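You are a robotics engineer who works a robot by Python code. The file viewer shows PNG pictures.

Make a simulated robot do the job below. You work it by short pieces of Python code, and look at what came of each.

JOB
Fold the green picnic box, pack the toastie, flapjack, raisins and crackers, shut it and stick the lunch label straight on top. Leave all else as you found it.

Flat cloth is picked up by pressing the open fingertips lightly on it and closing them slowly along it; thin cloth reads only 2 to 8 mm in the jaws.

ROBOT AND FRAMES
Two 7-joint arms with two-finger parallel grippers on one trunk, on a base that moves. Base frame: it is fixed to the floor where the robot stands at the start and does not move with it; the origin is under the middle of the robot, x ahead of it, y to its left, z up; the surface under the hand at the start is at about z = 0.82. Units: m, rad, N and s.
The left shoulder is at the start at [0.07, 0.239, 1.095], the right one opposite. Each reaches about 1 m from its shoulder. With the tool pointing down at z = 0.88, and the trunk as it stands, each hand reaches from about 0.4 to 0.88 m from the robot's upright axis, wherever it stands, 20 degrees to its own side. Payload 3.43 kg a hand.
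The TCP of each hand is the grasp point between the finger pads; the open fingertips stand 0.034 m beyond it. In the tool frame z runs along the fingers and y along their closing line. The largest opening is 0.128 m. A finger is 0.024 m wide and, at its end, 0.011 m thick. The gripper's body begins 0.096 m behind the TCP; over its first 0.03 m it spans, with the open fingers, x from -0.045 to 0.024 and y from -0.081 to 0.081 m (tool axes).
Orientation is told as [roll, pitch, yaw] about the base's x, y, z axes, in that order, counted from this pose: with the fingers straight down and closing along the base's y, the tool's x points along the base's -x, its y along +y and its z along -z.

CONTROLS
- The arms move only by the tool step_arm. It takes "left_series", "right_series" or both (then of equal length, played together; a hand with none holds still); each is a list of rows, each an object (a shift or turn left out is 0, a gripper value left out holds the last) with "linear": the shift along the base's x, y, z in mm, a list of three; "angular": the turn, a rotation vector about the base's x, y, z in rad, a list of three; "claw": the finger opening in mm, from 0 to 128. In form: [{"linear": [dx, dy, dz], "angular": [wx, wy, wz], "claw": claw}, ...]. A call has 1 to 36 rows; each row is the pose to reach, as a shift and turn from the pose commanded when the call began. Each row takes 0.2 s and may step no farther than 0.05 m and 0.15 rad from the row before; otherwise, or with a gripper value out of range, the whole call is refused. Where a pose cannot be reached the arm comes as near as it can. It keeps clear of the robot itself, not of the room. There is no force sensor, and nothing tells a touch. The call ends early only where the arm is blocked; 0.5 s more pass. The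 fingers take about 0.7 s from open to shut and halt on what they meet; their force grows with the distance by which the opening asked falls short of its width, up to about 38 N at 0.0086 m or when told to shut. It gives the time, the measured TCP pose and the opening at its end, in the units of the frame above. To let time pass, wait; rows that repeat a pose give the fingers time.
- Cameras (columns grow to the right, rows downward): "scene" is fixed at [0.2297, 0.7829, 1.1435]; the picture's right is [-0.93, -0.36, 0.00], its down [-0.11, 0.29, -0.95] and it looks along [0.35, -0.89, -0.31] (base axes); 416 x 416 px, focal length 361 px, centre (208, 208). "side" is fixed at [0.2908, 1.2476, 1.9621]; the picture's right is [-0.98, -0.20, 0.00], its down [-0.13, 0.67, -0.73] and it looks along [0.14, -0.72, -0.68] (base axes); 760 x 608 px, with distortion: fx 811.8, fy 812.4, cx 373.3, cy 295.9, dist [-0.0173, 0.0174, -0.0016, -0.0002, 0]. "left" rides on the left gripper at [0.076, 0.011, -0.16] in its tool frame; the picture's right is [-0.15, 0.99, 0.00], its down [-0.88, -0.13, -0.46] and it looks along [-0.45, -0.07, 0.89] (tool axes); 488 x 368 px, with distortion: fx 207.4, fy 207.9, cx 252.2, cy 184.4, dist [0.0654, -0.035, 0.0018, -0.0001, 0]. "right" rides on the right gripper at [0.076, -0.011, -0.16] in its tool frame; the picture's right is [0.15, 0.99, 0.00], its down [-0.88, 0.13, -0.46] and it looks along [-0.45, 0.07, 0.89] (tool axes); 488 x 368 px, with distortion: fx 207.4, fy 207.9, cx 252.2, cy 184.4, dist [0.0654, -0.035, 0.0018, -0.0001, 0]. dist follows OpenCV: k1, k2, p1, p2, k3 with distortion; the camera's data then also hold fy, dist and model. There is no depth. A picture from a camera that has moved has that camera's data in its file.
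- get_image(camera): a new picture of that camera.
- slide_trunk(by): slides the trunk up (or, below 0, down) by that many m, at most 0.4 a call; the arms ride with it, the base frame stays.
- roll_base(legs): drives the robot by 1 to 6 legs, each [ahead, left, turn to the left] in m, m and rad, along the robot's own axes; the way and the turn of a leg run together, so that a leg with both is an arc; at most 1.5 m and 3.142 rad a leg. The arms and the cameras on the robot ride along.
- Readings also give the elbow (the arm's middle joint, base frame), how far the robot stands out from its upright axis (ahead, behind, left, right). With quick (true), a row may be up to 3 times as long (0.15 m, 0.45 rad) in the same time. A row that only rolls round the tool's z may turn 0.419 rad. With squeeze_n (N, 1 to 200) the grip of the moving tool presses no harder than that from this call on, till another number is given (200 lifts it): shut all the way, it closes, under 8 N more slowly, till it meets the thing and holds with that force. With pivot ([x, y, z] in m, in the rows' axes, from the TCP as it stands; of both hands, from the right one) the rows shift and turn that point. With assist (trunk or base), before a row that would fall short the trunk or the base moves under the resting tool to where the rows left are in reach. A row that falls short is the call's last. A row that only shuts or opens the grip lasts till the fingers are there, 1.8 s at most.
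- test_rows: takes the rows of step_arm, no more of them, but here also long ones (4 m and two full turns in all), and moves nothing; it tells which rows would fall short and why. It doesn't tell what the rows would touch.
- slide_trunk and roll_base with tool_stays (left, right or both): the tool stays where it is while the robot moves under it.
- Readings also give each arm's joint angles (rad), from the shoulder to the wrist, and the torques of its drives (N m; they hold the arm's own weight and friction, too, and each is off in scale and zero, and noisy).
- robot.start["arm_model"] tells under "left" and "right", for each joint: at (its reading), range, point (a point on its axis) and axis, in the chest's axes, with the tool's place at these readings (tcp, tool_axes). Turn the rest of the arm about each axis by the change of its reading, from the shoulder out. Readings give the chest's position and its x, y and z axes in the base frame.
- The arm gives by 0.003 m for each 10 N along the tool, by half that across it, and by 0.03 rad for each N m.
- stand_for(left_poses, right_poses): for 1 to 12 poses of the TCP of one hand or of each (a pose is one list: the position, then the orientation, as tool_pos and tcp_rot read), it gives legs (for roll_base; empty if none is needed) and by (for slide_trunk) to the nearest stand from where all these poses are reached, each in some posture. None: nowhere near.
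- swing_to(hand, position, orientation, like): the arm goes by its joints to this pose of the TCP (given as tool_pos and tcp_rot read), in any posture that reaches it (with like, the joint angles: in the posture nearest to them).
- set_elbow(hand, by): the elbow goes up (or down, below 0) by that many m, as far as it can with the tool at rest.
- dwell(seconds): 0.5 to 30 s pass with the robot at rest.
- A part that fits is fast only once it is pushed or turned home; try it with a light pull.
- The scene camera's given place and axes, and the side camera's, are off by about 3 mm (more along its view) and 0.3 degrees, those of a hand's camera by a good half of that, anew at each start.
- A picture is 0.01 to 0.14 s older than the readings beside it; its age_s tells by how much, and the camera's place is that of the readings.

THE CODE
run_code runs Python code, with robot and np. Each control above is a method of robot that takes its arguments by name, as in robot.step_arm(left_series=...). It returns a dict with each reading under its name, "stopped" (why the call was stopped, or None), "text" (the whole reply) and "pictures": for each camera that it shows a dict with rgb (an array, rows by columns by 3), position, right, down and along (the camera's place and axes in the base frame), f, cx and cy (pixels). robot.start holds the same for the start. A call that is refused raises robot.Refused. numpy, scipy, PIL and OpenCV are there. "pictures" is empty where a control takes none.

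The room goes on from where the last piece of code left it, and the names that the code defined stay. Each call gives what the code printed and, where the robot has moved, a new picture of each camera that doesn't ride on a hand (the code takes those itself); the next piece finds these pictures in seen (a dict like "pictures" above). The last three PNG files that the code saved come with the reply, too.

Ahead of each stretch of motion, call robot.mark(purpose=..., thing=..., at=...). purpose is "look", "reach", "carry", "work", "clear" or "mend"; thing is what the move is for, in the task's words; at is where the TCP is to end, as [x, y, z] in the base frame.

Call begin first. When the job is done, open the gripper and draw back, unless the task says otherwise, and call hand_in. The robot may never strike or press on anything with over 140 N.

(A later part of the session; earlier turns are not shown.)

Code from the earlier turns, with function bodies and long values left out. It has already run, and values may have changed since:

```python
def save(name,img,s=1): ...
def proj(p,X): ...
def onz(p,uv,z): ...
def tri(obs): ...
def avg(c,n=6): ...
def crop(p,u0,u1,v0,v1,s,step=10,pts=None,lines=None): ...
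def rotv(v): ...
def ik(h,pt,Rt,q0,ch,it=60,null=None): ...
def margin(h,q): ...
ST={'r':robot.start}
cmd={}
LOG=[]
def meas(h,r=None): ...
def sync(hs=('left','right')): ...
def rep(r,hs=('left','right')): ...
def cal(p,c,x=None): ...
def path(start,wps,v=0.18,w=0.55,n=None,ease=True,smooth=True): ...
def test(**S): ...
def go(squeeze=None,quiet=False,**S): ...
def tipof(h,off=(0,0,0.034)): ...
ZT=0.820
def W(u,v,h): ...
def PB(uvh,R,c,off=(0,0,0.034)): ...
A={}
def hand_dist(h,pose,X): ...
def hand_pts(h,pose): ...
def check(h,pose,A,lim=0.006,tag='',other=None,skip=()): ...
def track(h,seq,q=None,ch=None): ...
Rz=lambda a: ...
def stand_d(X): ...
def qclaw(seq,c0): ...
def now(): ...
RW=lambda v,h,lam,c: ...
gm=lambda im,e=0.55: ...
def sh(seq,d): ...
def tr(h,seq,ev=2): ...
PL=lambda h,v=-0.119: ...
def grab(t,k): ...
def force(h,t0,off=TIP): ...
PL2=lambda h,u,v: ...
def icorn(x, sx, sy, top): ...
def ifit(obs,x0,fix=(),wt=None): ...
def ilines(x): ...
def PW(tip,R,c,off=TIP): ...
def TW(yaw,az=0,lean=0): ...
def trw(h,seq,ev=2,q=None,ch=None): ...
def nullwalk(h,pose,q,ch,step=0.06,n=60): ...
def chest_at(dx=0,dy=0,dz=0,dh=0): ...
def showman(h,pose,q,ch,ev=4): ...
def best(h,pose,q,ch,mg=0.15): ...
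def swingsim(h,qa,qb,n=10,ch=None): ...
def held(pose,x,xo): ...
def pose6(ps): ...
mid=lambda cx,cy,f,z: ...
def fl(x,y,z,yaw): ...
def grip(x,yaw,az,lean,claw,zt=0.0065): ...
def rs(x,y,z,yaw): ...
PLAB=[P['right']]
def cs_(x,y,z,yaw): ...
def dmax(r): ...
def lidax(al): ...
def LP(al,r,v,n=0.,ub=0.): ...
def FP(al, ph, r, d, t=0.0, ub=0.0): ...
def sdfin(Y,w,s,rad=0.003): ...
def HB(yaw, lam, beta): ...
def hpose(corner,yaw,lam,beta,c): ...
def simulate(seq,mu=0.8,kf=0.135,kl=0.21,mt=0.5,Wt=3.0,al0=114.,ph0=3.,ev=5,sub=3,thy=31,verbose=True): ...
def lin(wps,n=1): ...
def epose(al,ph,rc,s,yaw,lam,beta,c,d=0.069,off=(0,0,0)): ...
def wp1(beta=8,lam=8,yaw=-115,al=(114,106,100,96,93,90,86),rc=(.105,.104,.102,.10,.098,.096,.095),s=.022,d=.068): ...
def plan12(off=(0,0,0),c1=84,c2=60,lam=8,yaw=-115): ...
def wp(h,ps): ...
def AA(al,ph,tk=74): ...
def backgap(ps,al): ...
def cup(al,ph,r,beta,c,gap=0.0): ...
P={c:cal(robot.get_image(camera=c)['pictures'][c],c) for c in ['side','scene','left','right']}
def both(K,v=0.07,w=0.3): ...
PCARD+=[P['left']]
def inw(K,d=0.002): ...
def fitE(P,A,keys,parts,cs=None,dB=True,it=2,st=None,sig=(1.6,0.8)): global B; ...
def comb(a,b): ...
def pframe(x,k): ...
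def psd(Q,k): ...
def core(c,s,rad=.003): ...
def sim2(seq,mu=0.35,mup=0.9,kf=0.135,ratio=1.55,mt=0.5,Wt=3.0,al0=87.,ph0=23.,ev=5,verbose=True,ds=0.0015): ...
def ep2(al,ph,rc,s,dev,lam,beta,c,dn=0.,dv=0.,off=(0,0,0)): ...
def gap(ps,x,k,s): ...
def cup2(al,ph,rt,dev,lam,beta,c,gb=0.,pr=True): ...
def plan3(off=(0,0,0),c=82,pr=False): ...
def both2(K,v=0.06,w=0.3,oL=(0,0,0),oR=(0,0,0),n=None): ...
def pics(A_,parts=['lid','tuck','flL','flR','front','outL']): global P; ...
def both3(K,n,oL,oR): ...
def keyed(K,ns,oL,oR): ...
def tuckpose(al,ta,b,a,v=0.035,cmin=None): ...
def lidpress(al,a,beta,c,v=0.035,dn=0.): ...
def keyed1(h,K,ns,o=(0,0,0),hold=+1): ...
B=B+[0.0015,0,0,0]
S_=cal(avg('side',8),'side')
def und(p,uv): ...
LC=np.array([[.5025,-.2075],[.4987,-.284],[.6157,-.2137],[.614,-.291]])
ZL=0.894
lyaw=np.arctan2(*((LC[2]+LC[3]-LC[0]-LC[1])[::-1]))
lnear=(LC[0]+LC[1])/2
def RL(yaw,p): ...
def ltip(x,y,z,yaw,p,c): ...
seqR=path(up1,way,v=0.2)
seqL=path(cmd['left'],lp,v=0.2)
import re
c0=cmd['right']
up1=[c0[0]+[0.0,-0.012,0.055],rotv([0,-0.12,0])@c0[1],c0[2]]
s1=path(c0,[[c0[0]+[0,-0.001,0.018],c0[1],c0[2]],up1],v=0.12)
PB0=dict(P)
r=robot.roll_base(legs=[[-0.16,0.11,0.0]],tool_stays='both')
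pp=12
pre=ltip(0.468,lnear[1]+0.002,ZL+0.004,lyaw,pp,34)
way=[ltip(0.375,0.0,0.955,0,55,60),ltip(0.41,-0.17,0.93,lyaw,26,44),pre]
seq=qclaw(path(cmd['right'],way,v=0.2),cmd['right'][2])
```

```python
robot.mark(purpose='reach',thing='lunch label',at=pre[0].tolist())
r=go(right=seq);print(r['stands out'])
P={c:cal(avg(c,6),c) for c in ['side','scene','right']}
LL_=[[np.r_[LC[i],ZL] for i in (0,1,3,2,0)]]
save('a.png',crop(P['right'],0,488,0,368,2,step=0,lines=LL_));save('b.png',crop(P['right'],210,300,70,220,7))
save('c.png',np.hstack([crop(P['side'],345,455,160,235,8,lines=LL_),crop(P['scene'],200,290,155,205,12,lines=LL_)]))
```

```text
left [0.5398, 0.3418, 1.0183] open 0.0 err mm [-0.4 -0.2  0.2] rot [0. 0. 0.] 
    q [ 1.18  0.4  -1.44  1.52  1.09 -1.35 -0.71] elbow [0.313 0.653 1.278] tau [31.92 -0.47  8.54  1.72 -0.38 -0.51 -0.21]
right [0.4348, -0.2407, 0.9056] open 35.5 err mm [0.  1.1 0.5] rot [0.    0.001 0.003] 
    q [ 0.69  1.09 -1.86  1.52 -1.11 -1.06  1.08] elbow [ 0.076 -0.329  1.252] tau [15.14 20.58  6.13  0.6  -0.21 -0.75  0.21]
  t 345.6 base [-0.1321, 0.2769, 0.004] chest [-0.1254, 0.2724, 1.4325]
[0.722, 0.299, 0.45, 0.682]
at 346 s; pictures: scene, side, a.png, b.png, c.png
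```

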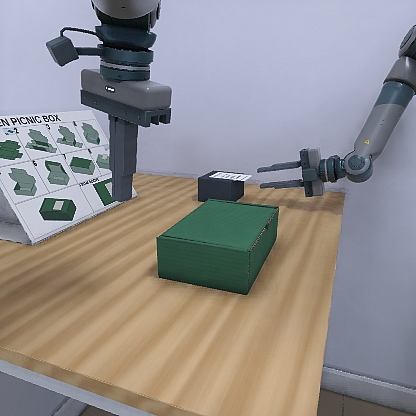

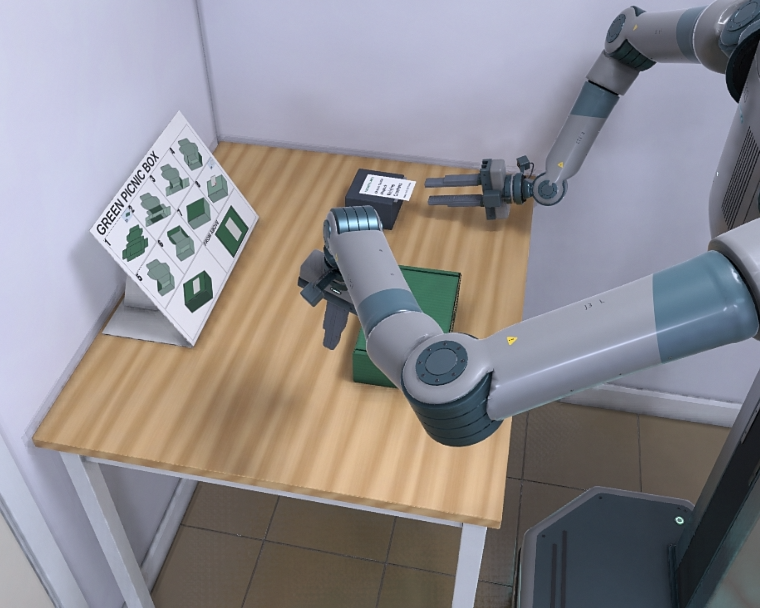

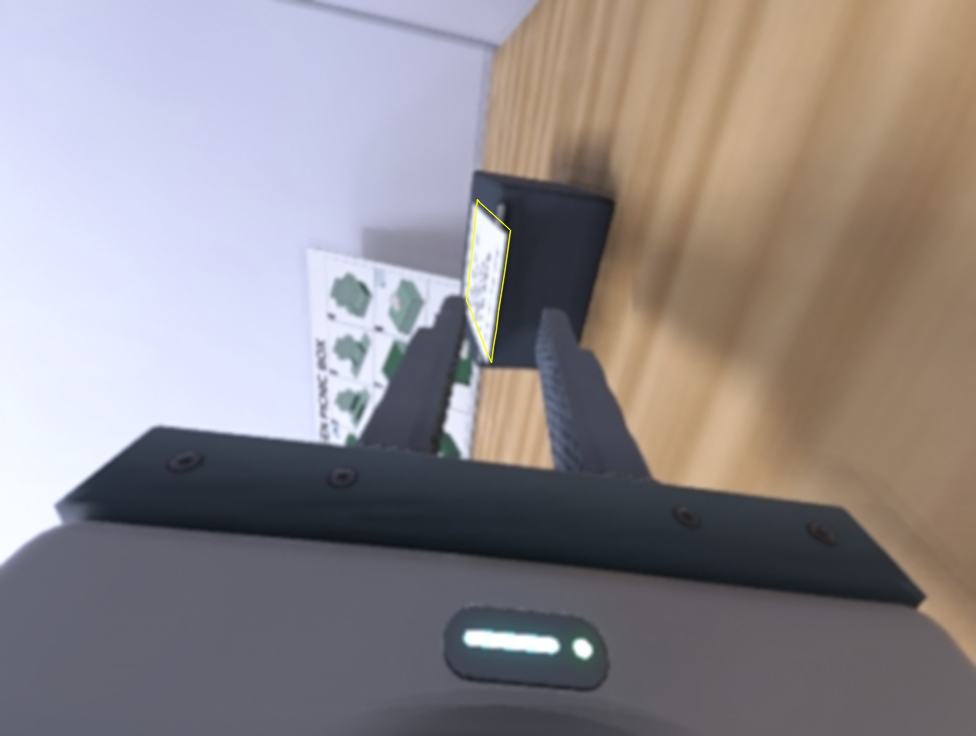

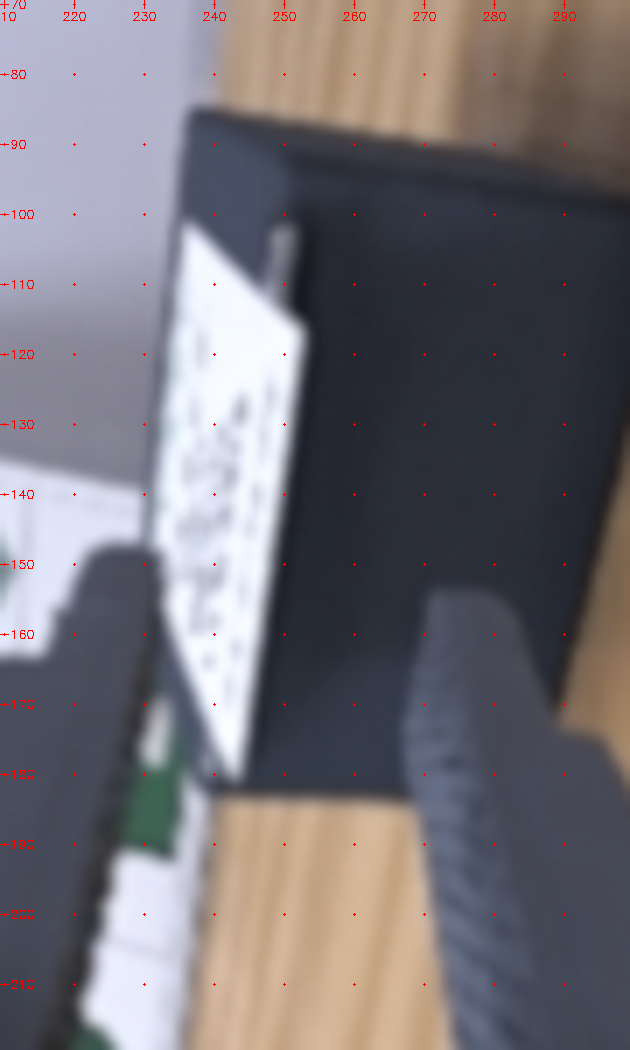

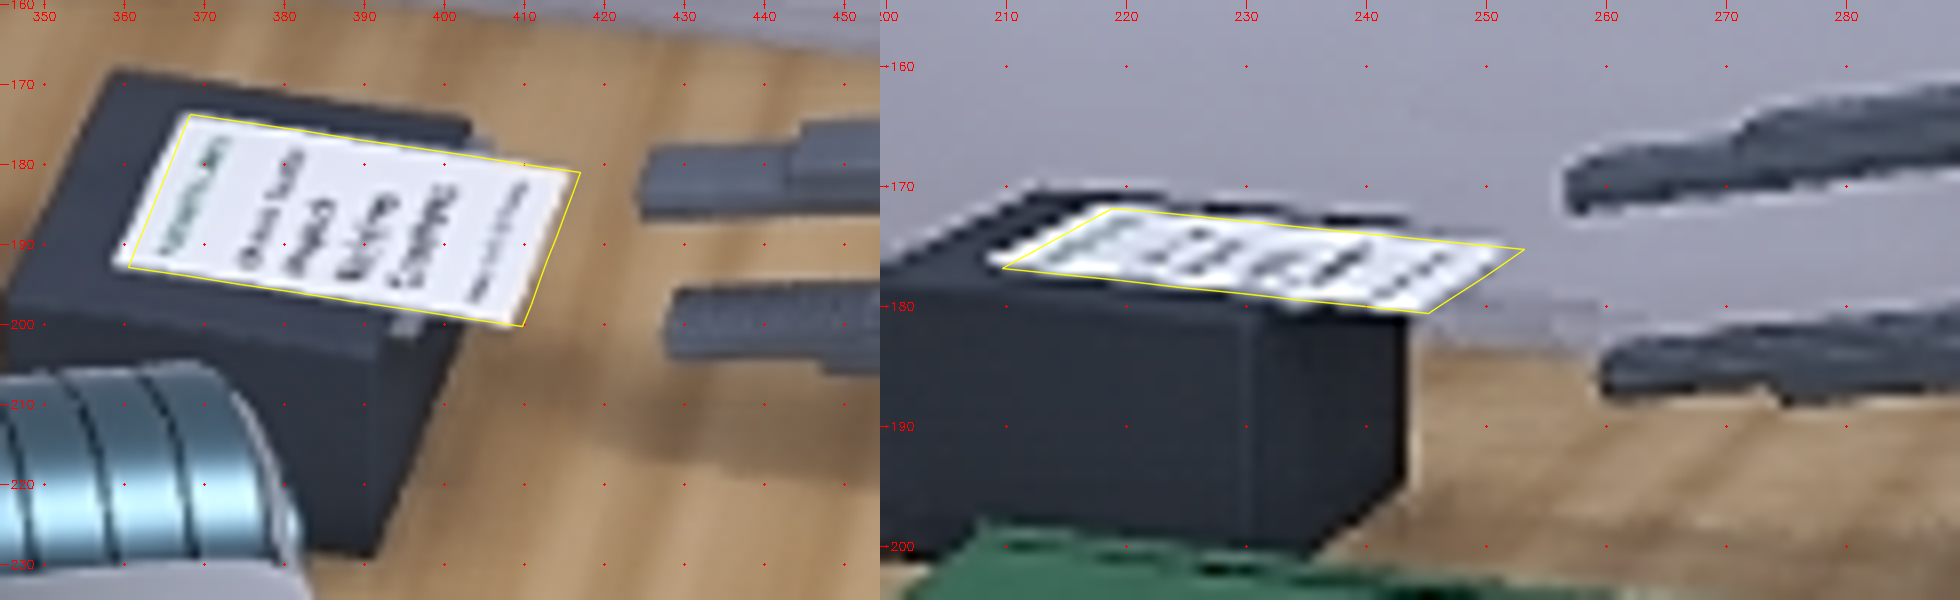

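```python
pr=P['right']
obs=[(pr,(235.8,100.8),(1,-1,1)),(pr,(253.2,116.3),(-1,-1,1)),(pr,(243.3,181.5),(-1,1,1)),(S_,(367.0,173.3),(1,-1,1)),(S_,(416.0,180.7),(-1,-1,1)),(S_,(408.3,200.5),(-1,1,1)),(S_,(358.3,192.5),(1,1,1)),
     (PLAB[0],(444.8,133.2),(1,1,1)),(PLAB[0],(477.3,30.8),(1,-1,1)),(PCARD[0],(442.3,32.8),(1,1,1))]
xl=ifit(obs,[0.558,-0.249,lyaw,0.114,0.077,0.074],wt=[1,1,1,1,1,1,1,.5,.5,.5])
print([icorn(xl,*c).round(4).tolist() for c in ((-1,1,1),(-1,-1,1),(1,1,1),(1,-1,1))])
print('bar',tri([(pr,(250.5,101.3)),(S_,(406.3,177.3))]),onz(S_,(396.7,201.3),0.894))
print('stand',onz(S_,(391.5,229.5),ZT),onz(S_,(403,174.5),0.893),onz(S_,(391.5,203.5),0.893))
for c in ('side','scene'):
    m=meas('right');print(c,[proj(P[c],m[0]+m[1]@np.array([-.012,s*.0178,.034])).round(1) for s in (-1,1)])
print('right',[proj(pr,m[0]+m[1]@np.array([x_,s*.0178,.034])).round(1) for s in (-1,1) for x_ in (.012,-.012)])
```

```text
[0.5595, -0.247, -0.0562, 0.1144, 0.0763, 0.0758] yaw -3.2 [ 0.6  0.1 -0.9  0.1 -0.4 -0.2  0.8  0.4  0.2  0.1  0.5 -0.5  0.8 -0.1 -1.1 -0.  -0.5 -0.5  0.1  0.4]
[[0.5045, -0.2058, 0.8958], [0.5002, -0.2819, 0.8958], [0.6187, -0.2122, 0.8958], [0.6144, -0.2883, 0.8958]]
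bar (array([ 0.525, -0.295,  0.894]), [0.2, 0.2]) [ 0.53  -0.198  0.894]
stand [ 0.54 -0.19  0.82] [ 0.535 -0.305  0.893] [ 0.541 -0.189  0.893]
side [array([425.2, 187.7]), array([427.8, 201. ])]
scene [array([257.6, 172.4]), array([259.5, 184.3])]
right [array([234.6, 148.2]), array([231.9, 171.2]), array([271.3, 153.6]), array([266.8, 176. ])]
at 346 s; pictures: none, as the robot has not moved
```

```python
lyaw=xl[2];ex=np.array([np.cos(lyaw),np.sin(lyaw),0]);ln=(icorn(xl,-1,1,1)+icorn(xl,-1,-1,1))/2
tp=ln+0.017*ex+[0,-0.001,-0.0015];pp=8
g=ltip(*tp,lyaw,pp,20)
s1=qclaw(path(cmd['right'],[ltip(*(tp-0.022*ex+[0,0,0.001]),lyaw,pp,26),g],v=0.07),cmd['right'][2]);print([round(s[2]) for s in s1],min(hand_pts('right',s)[:,2].min() for s in s1))
robot.mark(purpose='reach',thing='lunch label',at=g[0].tolist())
r=go(right=s1+[[g[0],g[1],0.]],squeeze=20)
gl=[*meas('right'),0.];print(tipof('right'),ln)
def lpics(lines=None):
    global P
    P={c:cal(avg(c,4),c) for c in ['side','scene','right']}
    save('a.png',crop(P['right'],170,330,50,220,6,lines=lines))
    save('c.png',np.hstack([crop(P['side'],335,455,135,235,7,lines=lines),crop(P['scene'],190,290,135,205,10,lines=lines)]))
lpics()
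```

```text
[36, 29, 25, 22, 22] 0.8470139512640054
left [0.5397, 0.342, 1.0184] open 0.0 err mm [-0.5  0.   0.3] rot [0. 0. 0.] 
    q [ 1.18  0.4  -1.44  1.52  1.09 -1.35 -0.71] elbow [0.313 0.653 1.278] tau [31.75 -1.11  7.32  1.45 -0.17 -0.57 -0.02]
right [0.4868, -0.2428, 0.9012] open 0.5 err mm [1.1 1.1 2.2] rot [ 0.002 -0.014  0.   ] 
    q [ 0.7   0.99 -1.81  1.33 -1.17 -1.05  1.17] elbow [ 0.105 -0.304  1.227] tau [14.42 19.37  3.46 -1.53  0.03  0.39  0.44]
  t 352.0 base [-0.1321, 0.2769, 0.004] chest [-0.1266, 0.2735, 1.4332]
[ 0.52  -0.245  0.897] [ 0.502 -0.244  0.896]
at 352 s; pictures: scene, side, a.png, c.png
```

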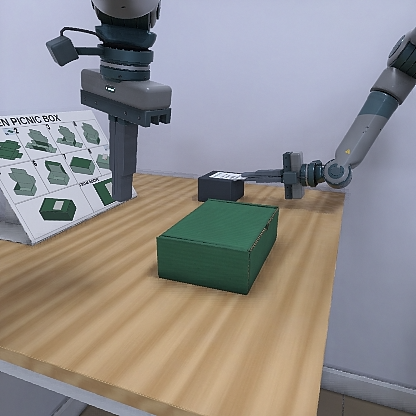

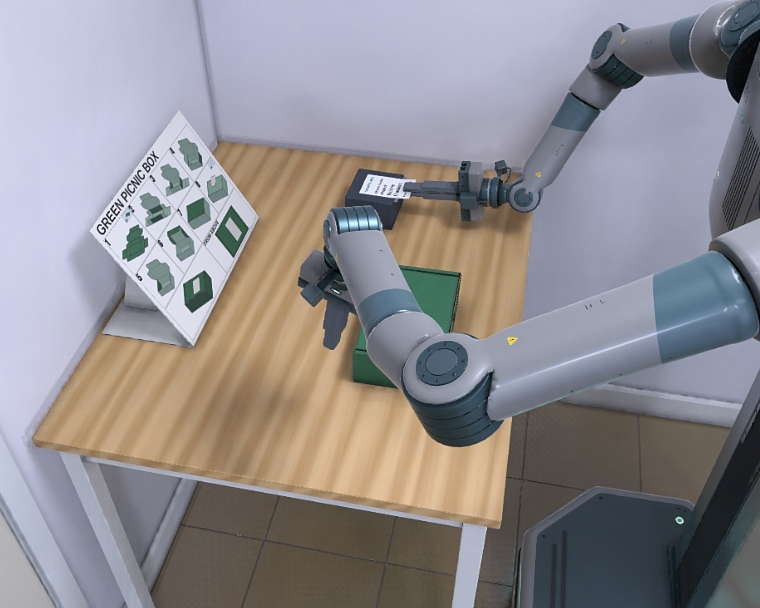

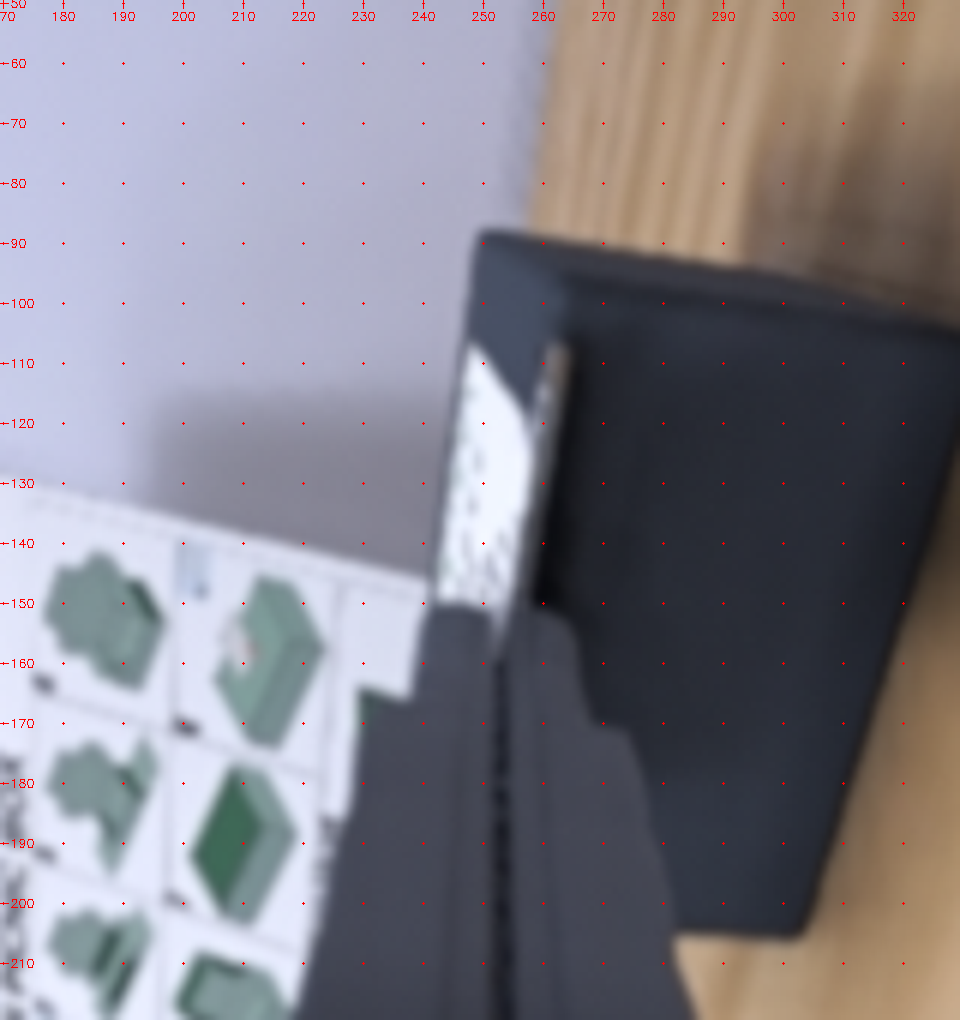

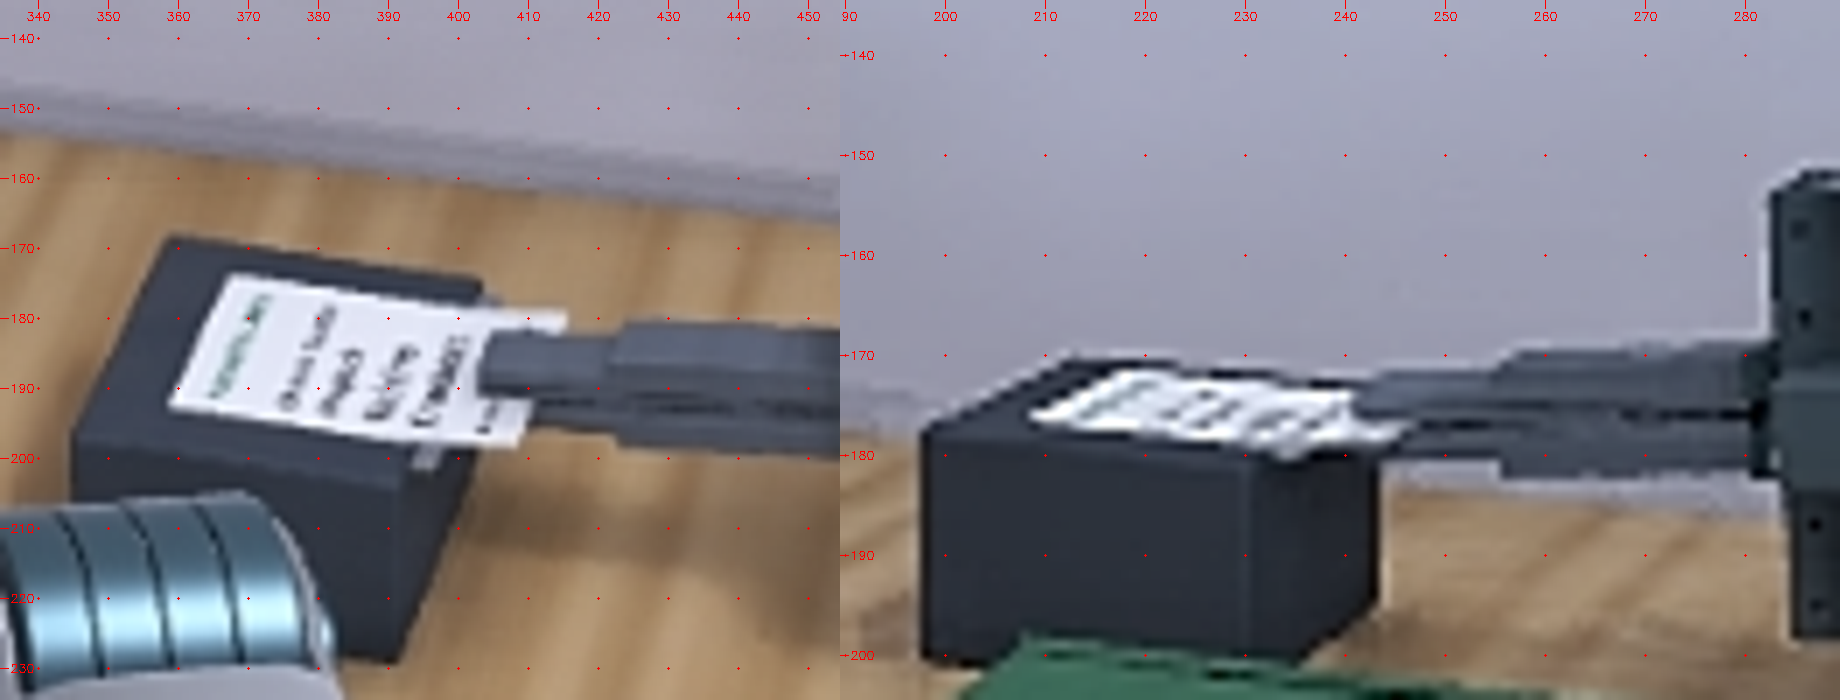

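```python
t0R=np.array(ST['r']['right_joint torques'])
def lt(dx,dz,p): return ltip(*(tp+dx*ex+[0,0,dz]),lyaw,p,0)
s1=path(cmd['right'],[lt(0.002,0.010,12),lt(0.006,0.028,18)],v=0.04)
robot.mark(purpose='work',thing='lunch label',at=s1[-1][0].tolist())
r=go(right=s1);print(force('right',t0R).round(1))
lpics()
```

```text
left [0.5399, 0.3418, 1.0183] open 0.0 err mm [-0.3 -0.2  0.2] rot [0. 0. 0.] 
    q [ 1.18  0.4  -1.44  1.52  1.09 -1.35 -0.71] elbow [0.314 0.654 1.28 ] tau [30.93 -1.06  7.74  1.11 -0.14 -0.53 -0.05]
right [0.4929, -0.244, 0.9334] open 0.6 err mm [-0.1  0.3  0.6] rot [ 0.006 -0.004 -0.005] 
    q [ 0.83  1.12 -1.84  1.54 -0.95 -0.85  0.96] elbow [ 0.097 -0.336  1.281] tau [18.85 20.17  7.45 -0.81 -0.35 -0.62  0.24]
  t 353.7 base [-0.1321, 0.2769, 0.004] chest [-0.126, 0.2715, 1.4329]
[2.8 0.  5. ]
at 354 s; pictures: scene, side, a.png, c.png
```

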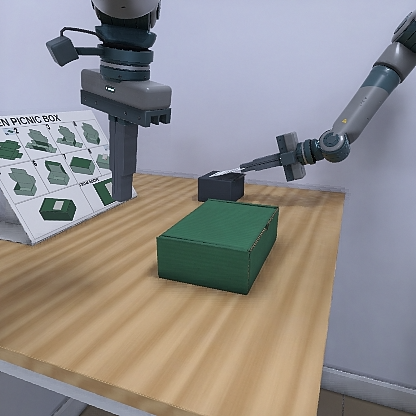

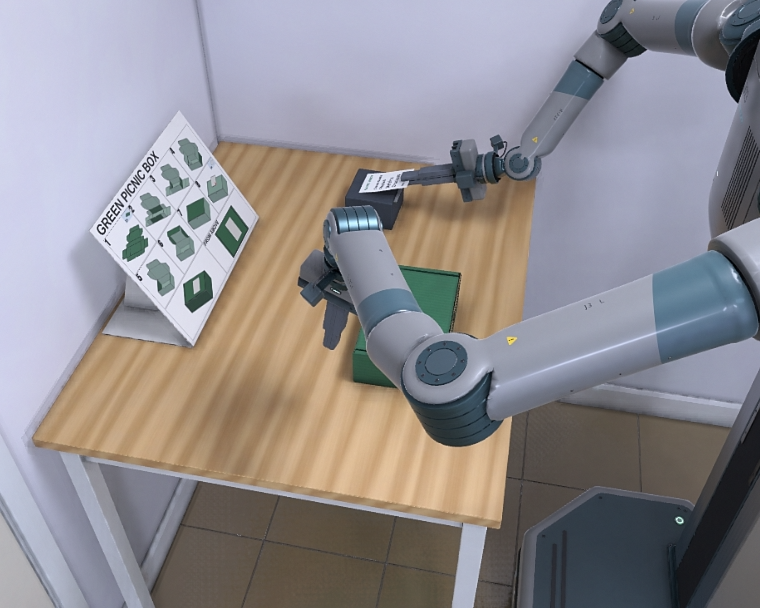

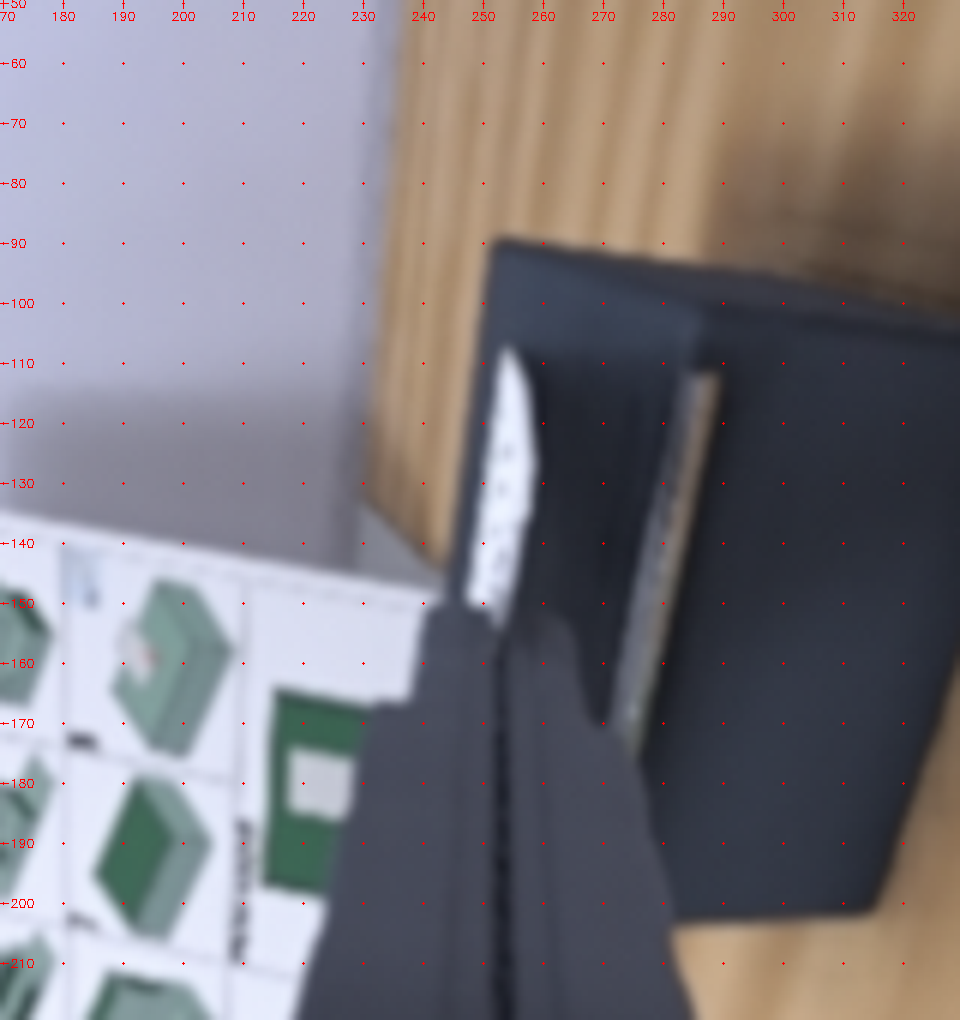

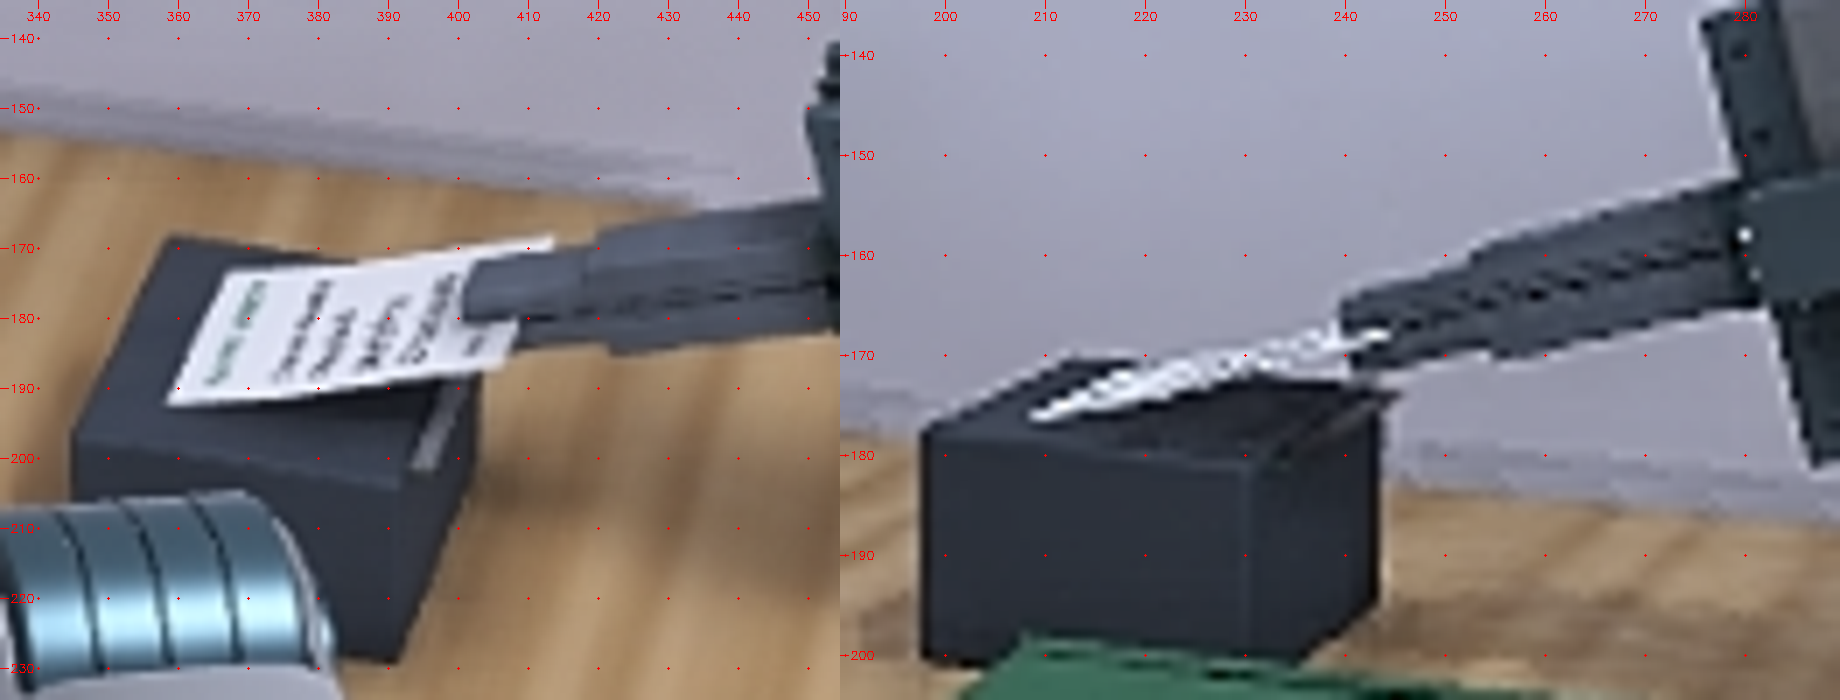

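```python
s1=path(cmd['right'],[lt(0.014,0.05,20),lt(0.008,0.082,14)],v=0.06)
print(min(t[2][1] for t in track('right',s1)))
assert min(t[2][1] for t in track('right',s1))>-0.375
robot.mark(purpose='work',thing='lunch label',at=s1[-1][0].tolist())
r=go(right=s1)
lpics()
```

```text
-0.3503153801179689
left [0.5399, 0.3419, 1.0183] open 0.0 err mm [-0.3 -0.1  0.2] rot [0. 0. 0.] 
    q [ 1.18  0.4  -1.44  1.52  1.09 -1.35 -0.71] elbow [0.314 0.654 1.28 ] tau [31.37 -0.74  7.94  1.84 -0.18 -0.68 -0.17]
right [0.4947, -0.2435, 0.9841] open 0.6 err mm [ 0.3  0.9 -0.4] rot [ 0.002 -0.002 -0.001] 
    q [ 0.86  1.19 -1.8   1.66 -0.96 -0.87  0.91] elbow [ 0.081 -0.35   1.302] tau [16.5  20.26  8.2  -0.75 -0.36 -0.76  0.23]
  t 355.3 base [-0.1321, 0.2769, 0.004] chest [-0.1261, 0.2715, 1.4329]
at 355 s; pictures: scene, side, a.png, c.png
```

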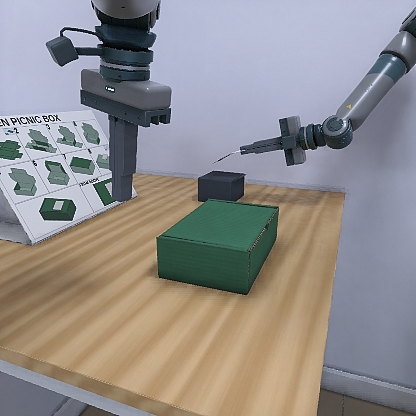

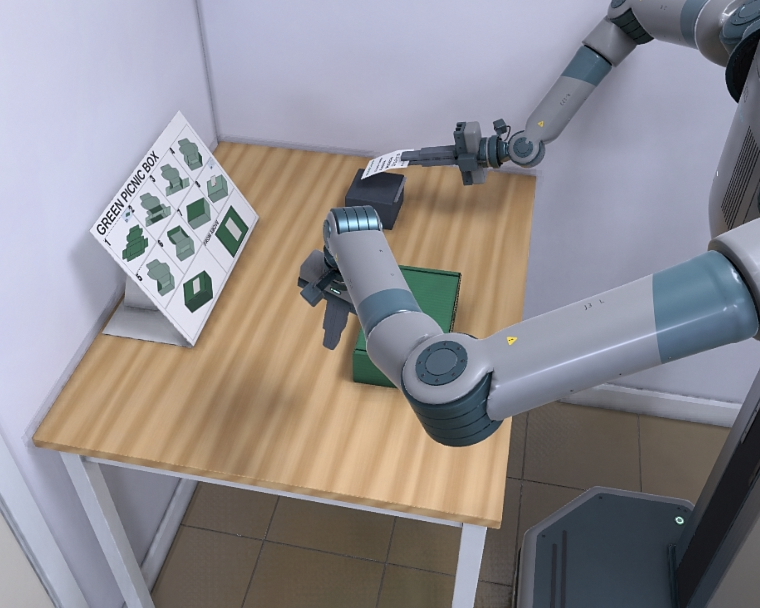

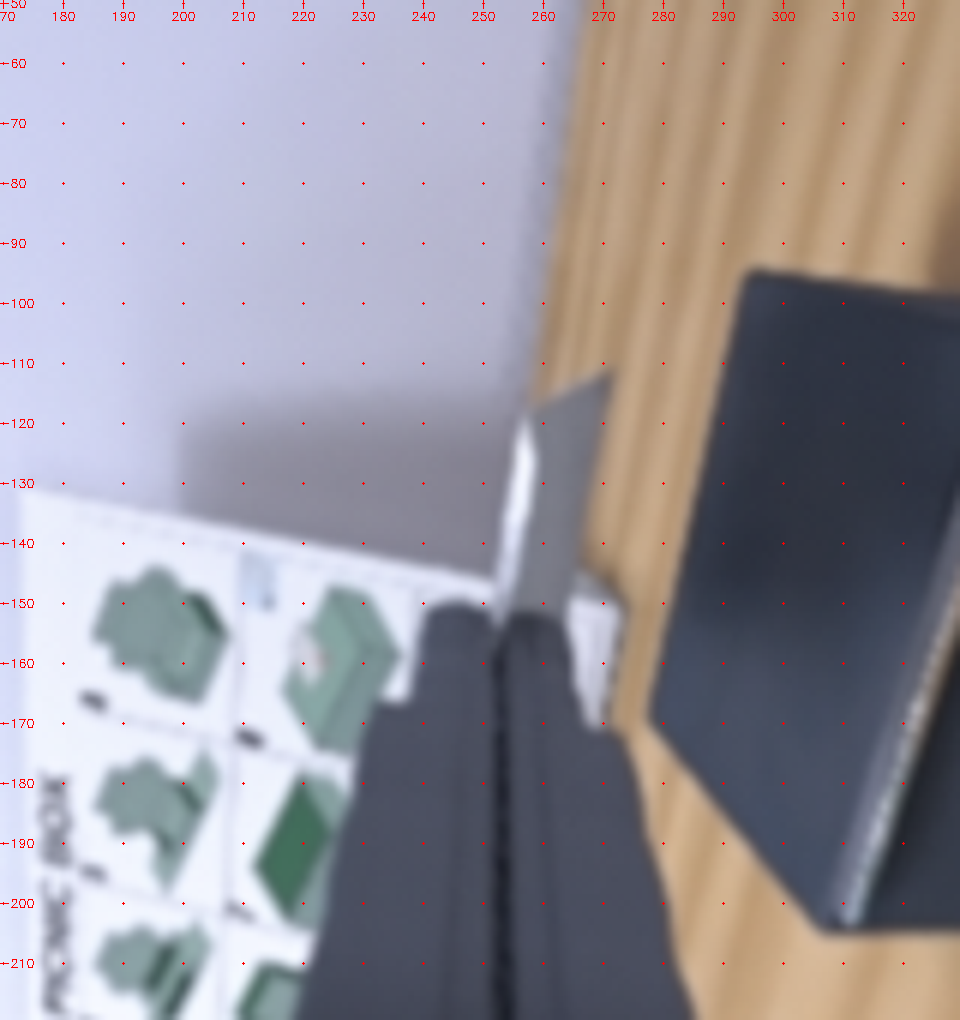

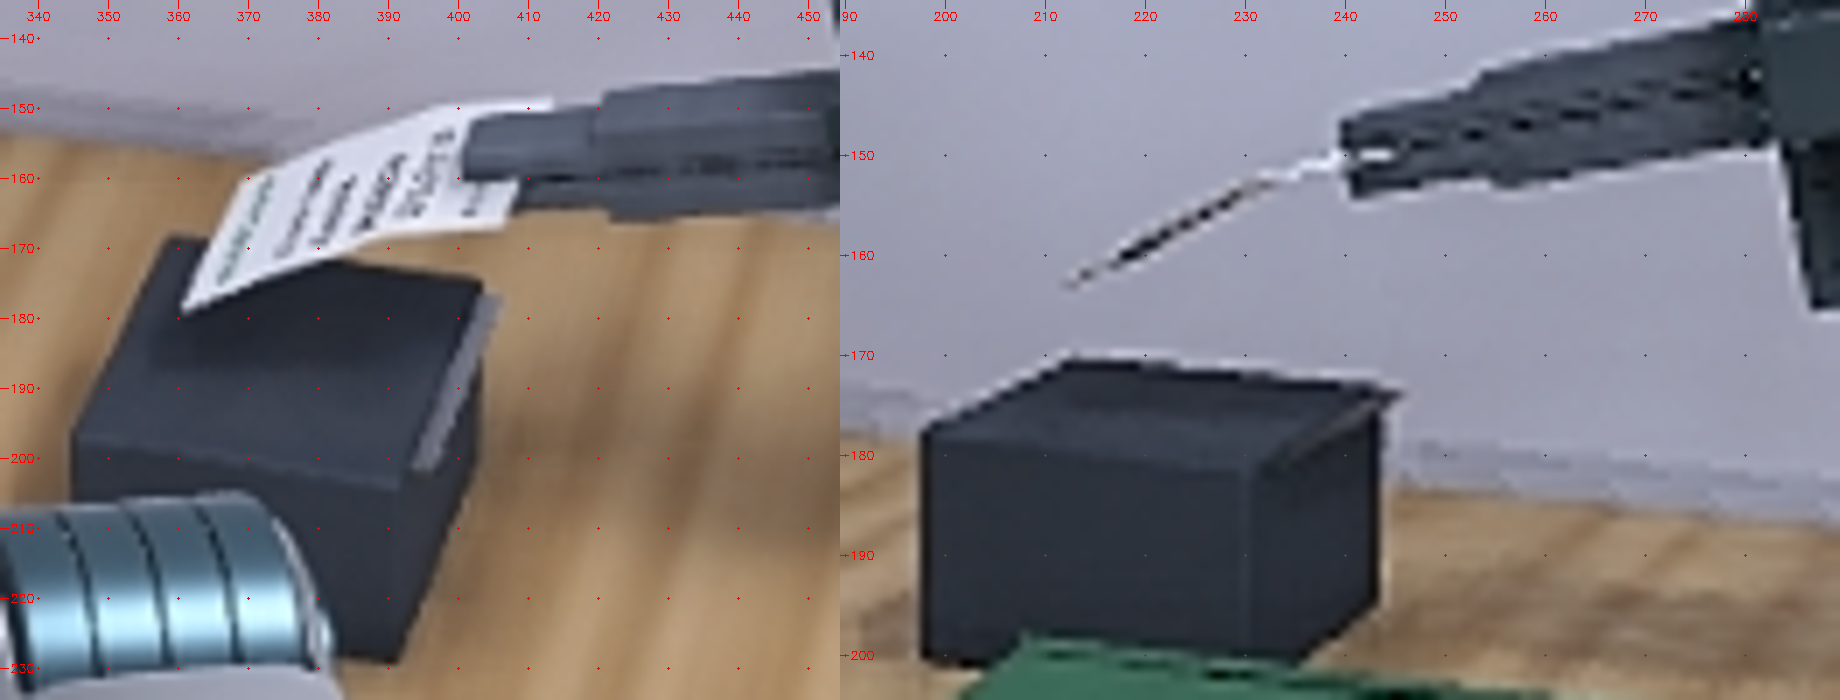

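```python
pr=P['right'];m=meas('right');tipm=tipof('right')
Xr=tri([(pr,(272.3,110.5)),(P['side'],(368.5,160.3))]);print(Xr, tipm)
Xr=Xr[0];Xl=onz(P['side'],(360.4,179.4),Xr[2]);print(Xl,np.linalg.norm(Xl-Xr))
Rl=Rz(-lyaw);print('far ends from tip, label axes',(Rl@(Xr-tipm)*1000).round(1),(Rl@(Xl-tipm)*1000).round(1))
for nm,uv in (('near-right',(413.5,148.3)),('near-left',(406.3,167.2))): print(nm,(Rl@(onz(P['side'],uv,tipm[2]+0.0044)-tipm)*1000).round(1))
# box pose from the wall tops
pb=PB0['right'];pl=PB0['left'];ps=PB0['scene']
save('a.png',np.hstack([crop({**pb,'rgb':gm(pb['rgb'],.7)},130,300,40,240,5),crop({**pl,'rgb':gm(pl['rgb'],.7)},130,260,160,260,8)[:1000] if 0 else np.vstack([crop({**pl,'rgb':gm(pl['rgb'],.7)},130,260,160,260,8),np.zeros((200,1040,3),np.uint8)])]))
def LPr(u,v,h,c=36,lean=4): return PB((u,v,h),TW(np.degrees(B[2]),180,lean),c)
VL=-0.019
hovL=LPr(0.072,VL,0.155)
def RP(u,h,p,c=0.): X=W(u,VL,h);return ltip(*X,B[2],p,c)
hovR=RP(-0.028,0.148,14)
sR=path(cmd['right'],[ltip(0.47,-0.13,0.982,-0.03,14,0),ltip(0.425,0.06,0.978,B[2],14,0),hovR],v=0.17)
sL=qclaw(path(cmd['left'],[[hovL[0]+[0.012,0.07,0.008],TW(-25,180,4),30],hovL],n=len(sR)),0)
trw('right',sR+path(hovR,[RP(-0.039,0.094,25)]),3);trw('left',sL+path(hovL,[LPr(0.038,VL,0.081),LPr(-0.04,VL,0.081)]),3)
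print([round(min(hand_dist('right',a,hand_pts('left',b)).values()),3) for a,b in zip(sR,sL)],min(hand_dist('right',RP(-0.039,0.094,25),hand_pts('left',LPr(0.038,VL,0.081))).values()),min(hand_dist('right',RP(-0.039,0.094,25),hand_pts('left',LPr(0.0,VL,0.081))).values()))
test(left=sL+path(hovL,[LPr(0.038,VL,0.081)],n=4),right=sR+path(hovR,[RP(-0.039,0.094,25)],n=4))
```

```text
(array([ 0.613, -0.289,  0.932]), [0.0, 0.0]) [ 0.528 -0.245  0.976]
[ 0.615 -0.211  0.932] 0.07773801126308409
far ends from tip, label axes [ 87.4 -38.5 -43.7] [ 85.4  39.2 -43.7]
near-right [-15.9 -39.1   4.4]
near-left [-17.1  37.4   4.4]
0 [ 0.519 -0.232  0.977] 0.0 [ 0.85  1.18 -1.8   1.69 -0.93 -0.9   0.87] 0.0 [ 0.08 -0.35  1.3 ] 0.76 ymin -0.351
3 [ 0.475 -0.144  0.982] 0.0 [ 0.81  1.14 -1.82  1.91 -0.86 -1.1   0.67] 0.0 [ 0.09 -0.34  1.28] 0.61 ymin -0.343
6 [ 0.446 -0.05   0.981] 0.0 [ 0.76  1.01 -1.83  2.04 -0.81 -1.29  0.5 ] 0.0 [ 0.11 -0.31  1.24] 0.48 ymin -0.312
9 [0.427 0.047 0.979] 0.0 [ 0.72  0.82 -1.83  2.08 -0.79 -1.46  0.35] 0.0 [ 0.14 -0.26  1.19] 0.43 ymin -0.259
12 [0.419 0.128 0.968] 0.0 [ 0.68  0.63 -1.82  2.03 -0.77 -1.57  0.26] 0.0 [ 0.17 -0.19  1.15] 0.43 ymin -0.194
15 [0.408 0.128 0.914] 0.0 [ 0.68  0.63 -1.8   2.01 -0.58 -1.5   0.26] 0.0 [ 0.16 -0.19  1.14] 0.5 ymin -0.192
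0 [0.546 0.334 0.985] 0 [ 1.17  0.38 -1.43  1.49  1.08 -1.35 -0.66] 0.0002 [0.31 0.64 1.28] 0.65 ymin 0.347
3 [0.544 0.301 0.984] 10.7 [ 1.14  0.28 -1.39  1.43  1.04 -1.45 -0.22] 0.0 [0.32 0.6  1.27] 0.56 ymin 0.308
6 [0.539 0.257 0.984] 16.7 [ 1.12  0.16 -1.34  1.32  1.   -1.53  0.19] 0.0 [0.33 0.55 1.26] 0.47 ymin 0.259
9 [0.532 0.205 0.983] 28.9 [ 1.1   0.01 -1.28  1.17  0.97 -1.59  0.58] 0.0 [0.32 0.49 1.25] 0.41 ymin 0.205
12 [0.521 0.141 0.977] 33.1 [ 1.08 -0.14 -1.23  1.02  0.88 -1.6   0.99] 0.0 [0.31 0.42 1.25] 0.26 ymin 0.141
15 [0.503 0.129 0.917] 36.0 [ 1.   -0.18 -1.26  0.95  0.83 -1.51  1.06] 0.0 [0.29 0.41 1.22] 0.22 ymin 0.129
18 [0.427 0.128 0.901] 36.0 [ 0.9  -0.1  -1.32  1.25  0.77 -1.59  1.24] 0.0 [0.27 0.44 1.18] 0.3 ymin 0.128
19 [0.407 0.128 0.901] 36.0 [ 0.88 -0.09 -1.33  1.32  0.76 -1.62  1.29] 0.0 [0.27 0.44 1.17] 0.31 ymin 0.128
[np.float64(0.5), np.float64(0.455), np.float64(0.41), np.float64(0.367), np.float64(0.327), np.float64(0.291), np.float64(0.262), np.float64(0.225), np.float64(0.189), np.float64(0.145), np.float64(0.107), np.float64(0.087), np.float64(0.085)] 0.058804309518942006 0.021535193741621057
TEST 18 rows: every row is in reach
at 355 s; pictures: scene, side, a.png
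```

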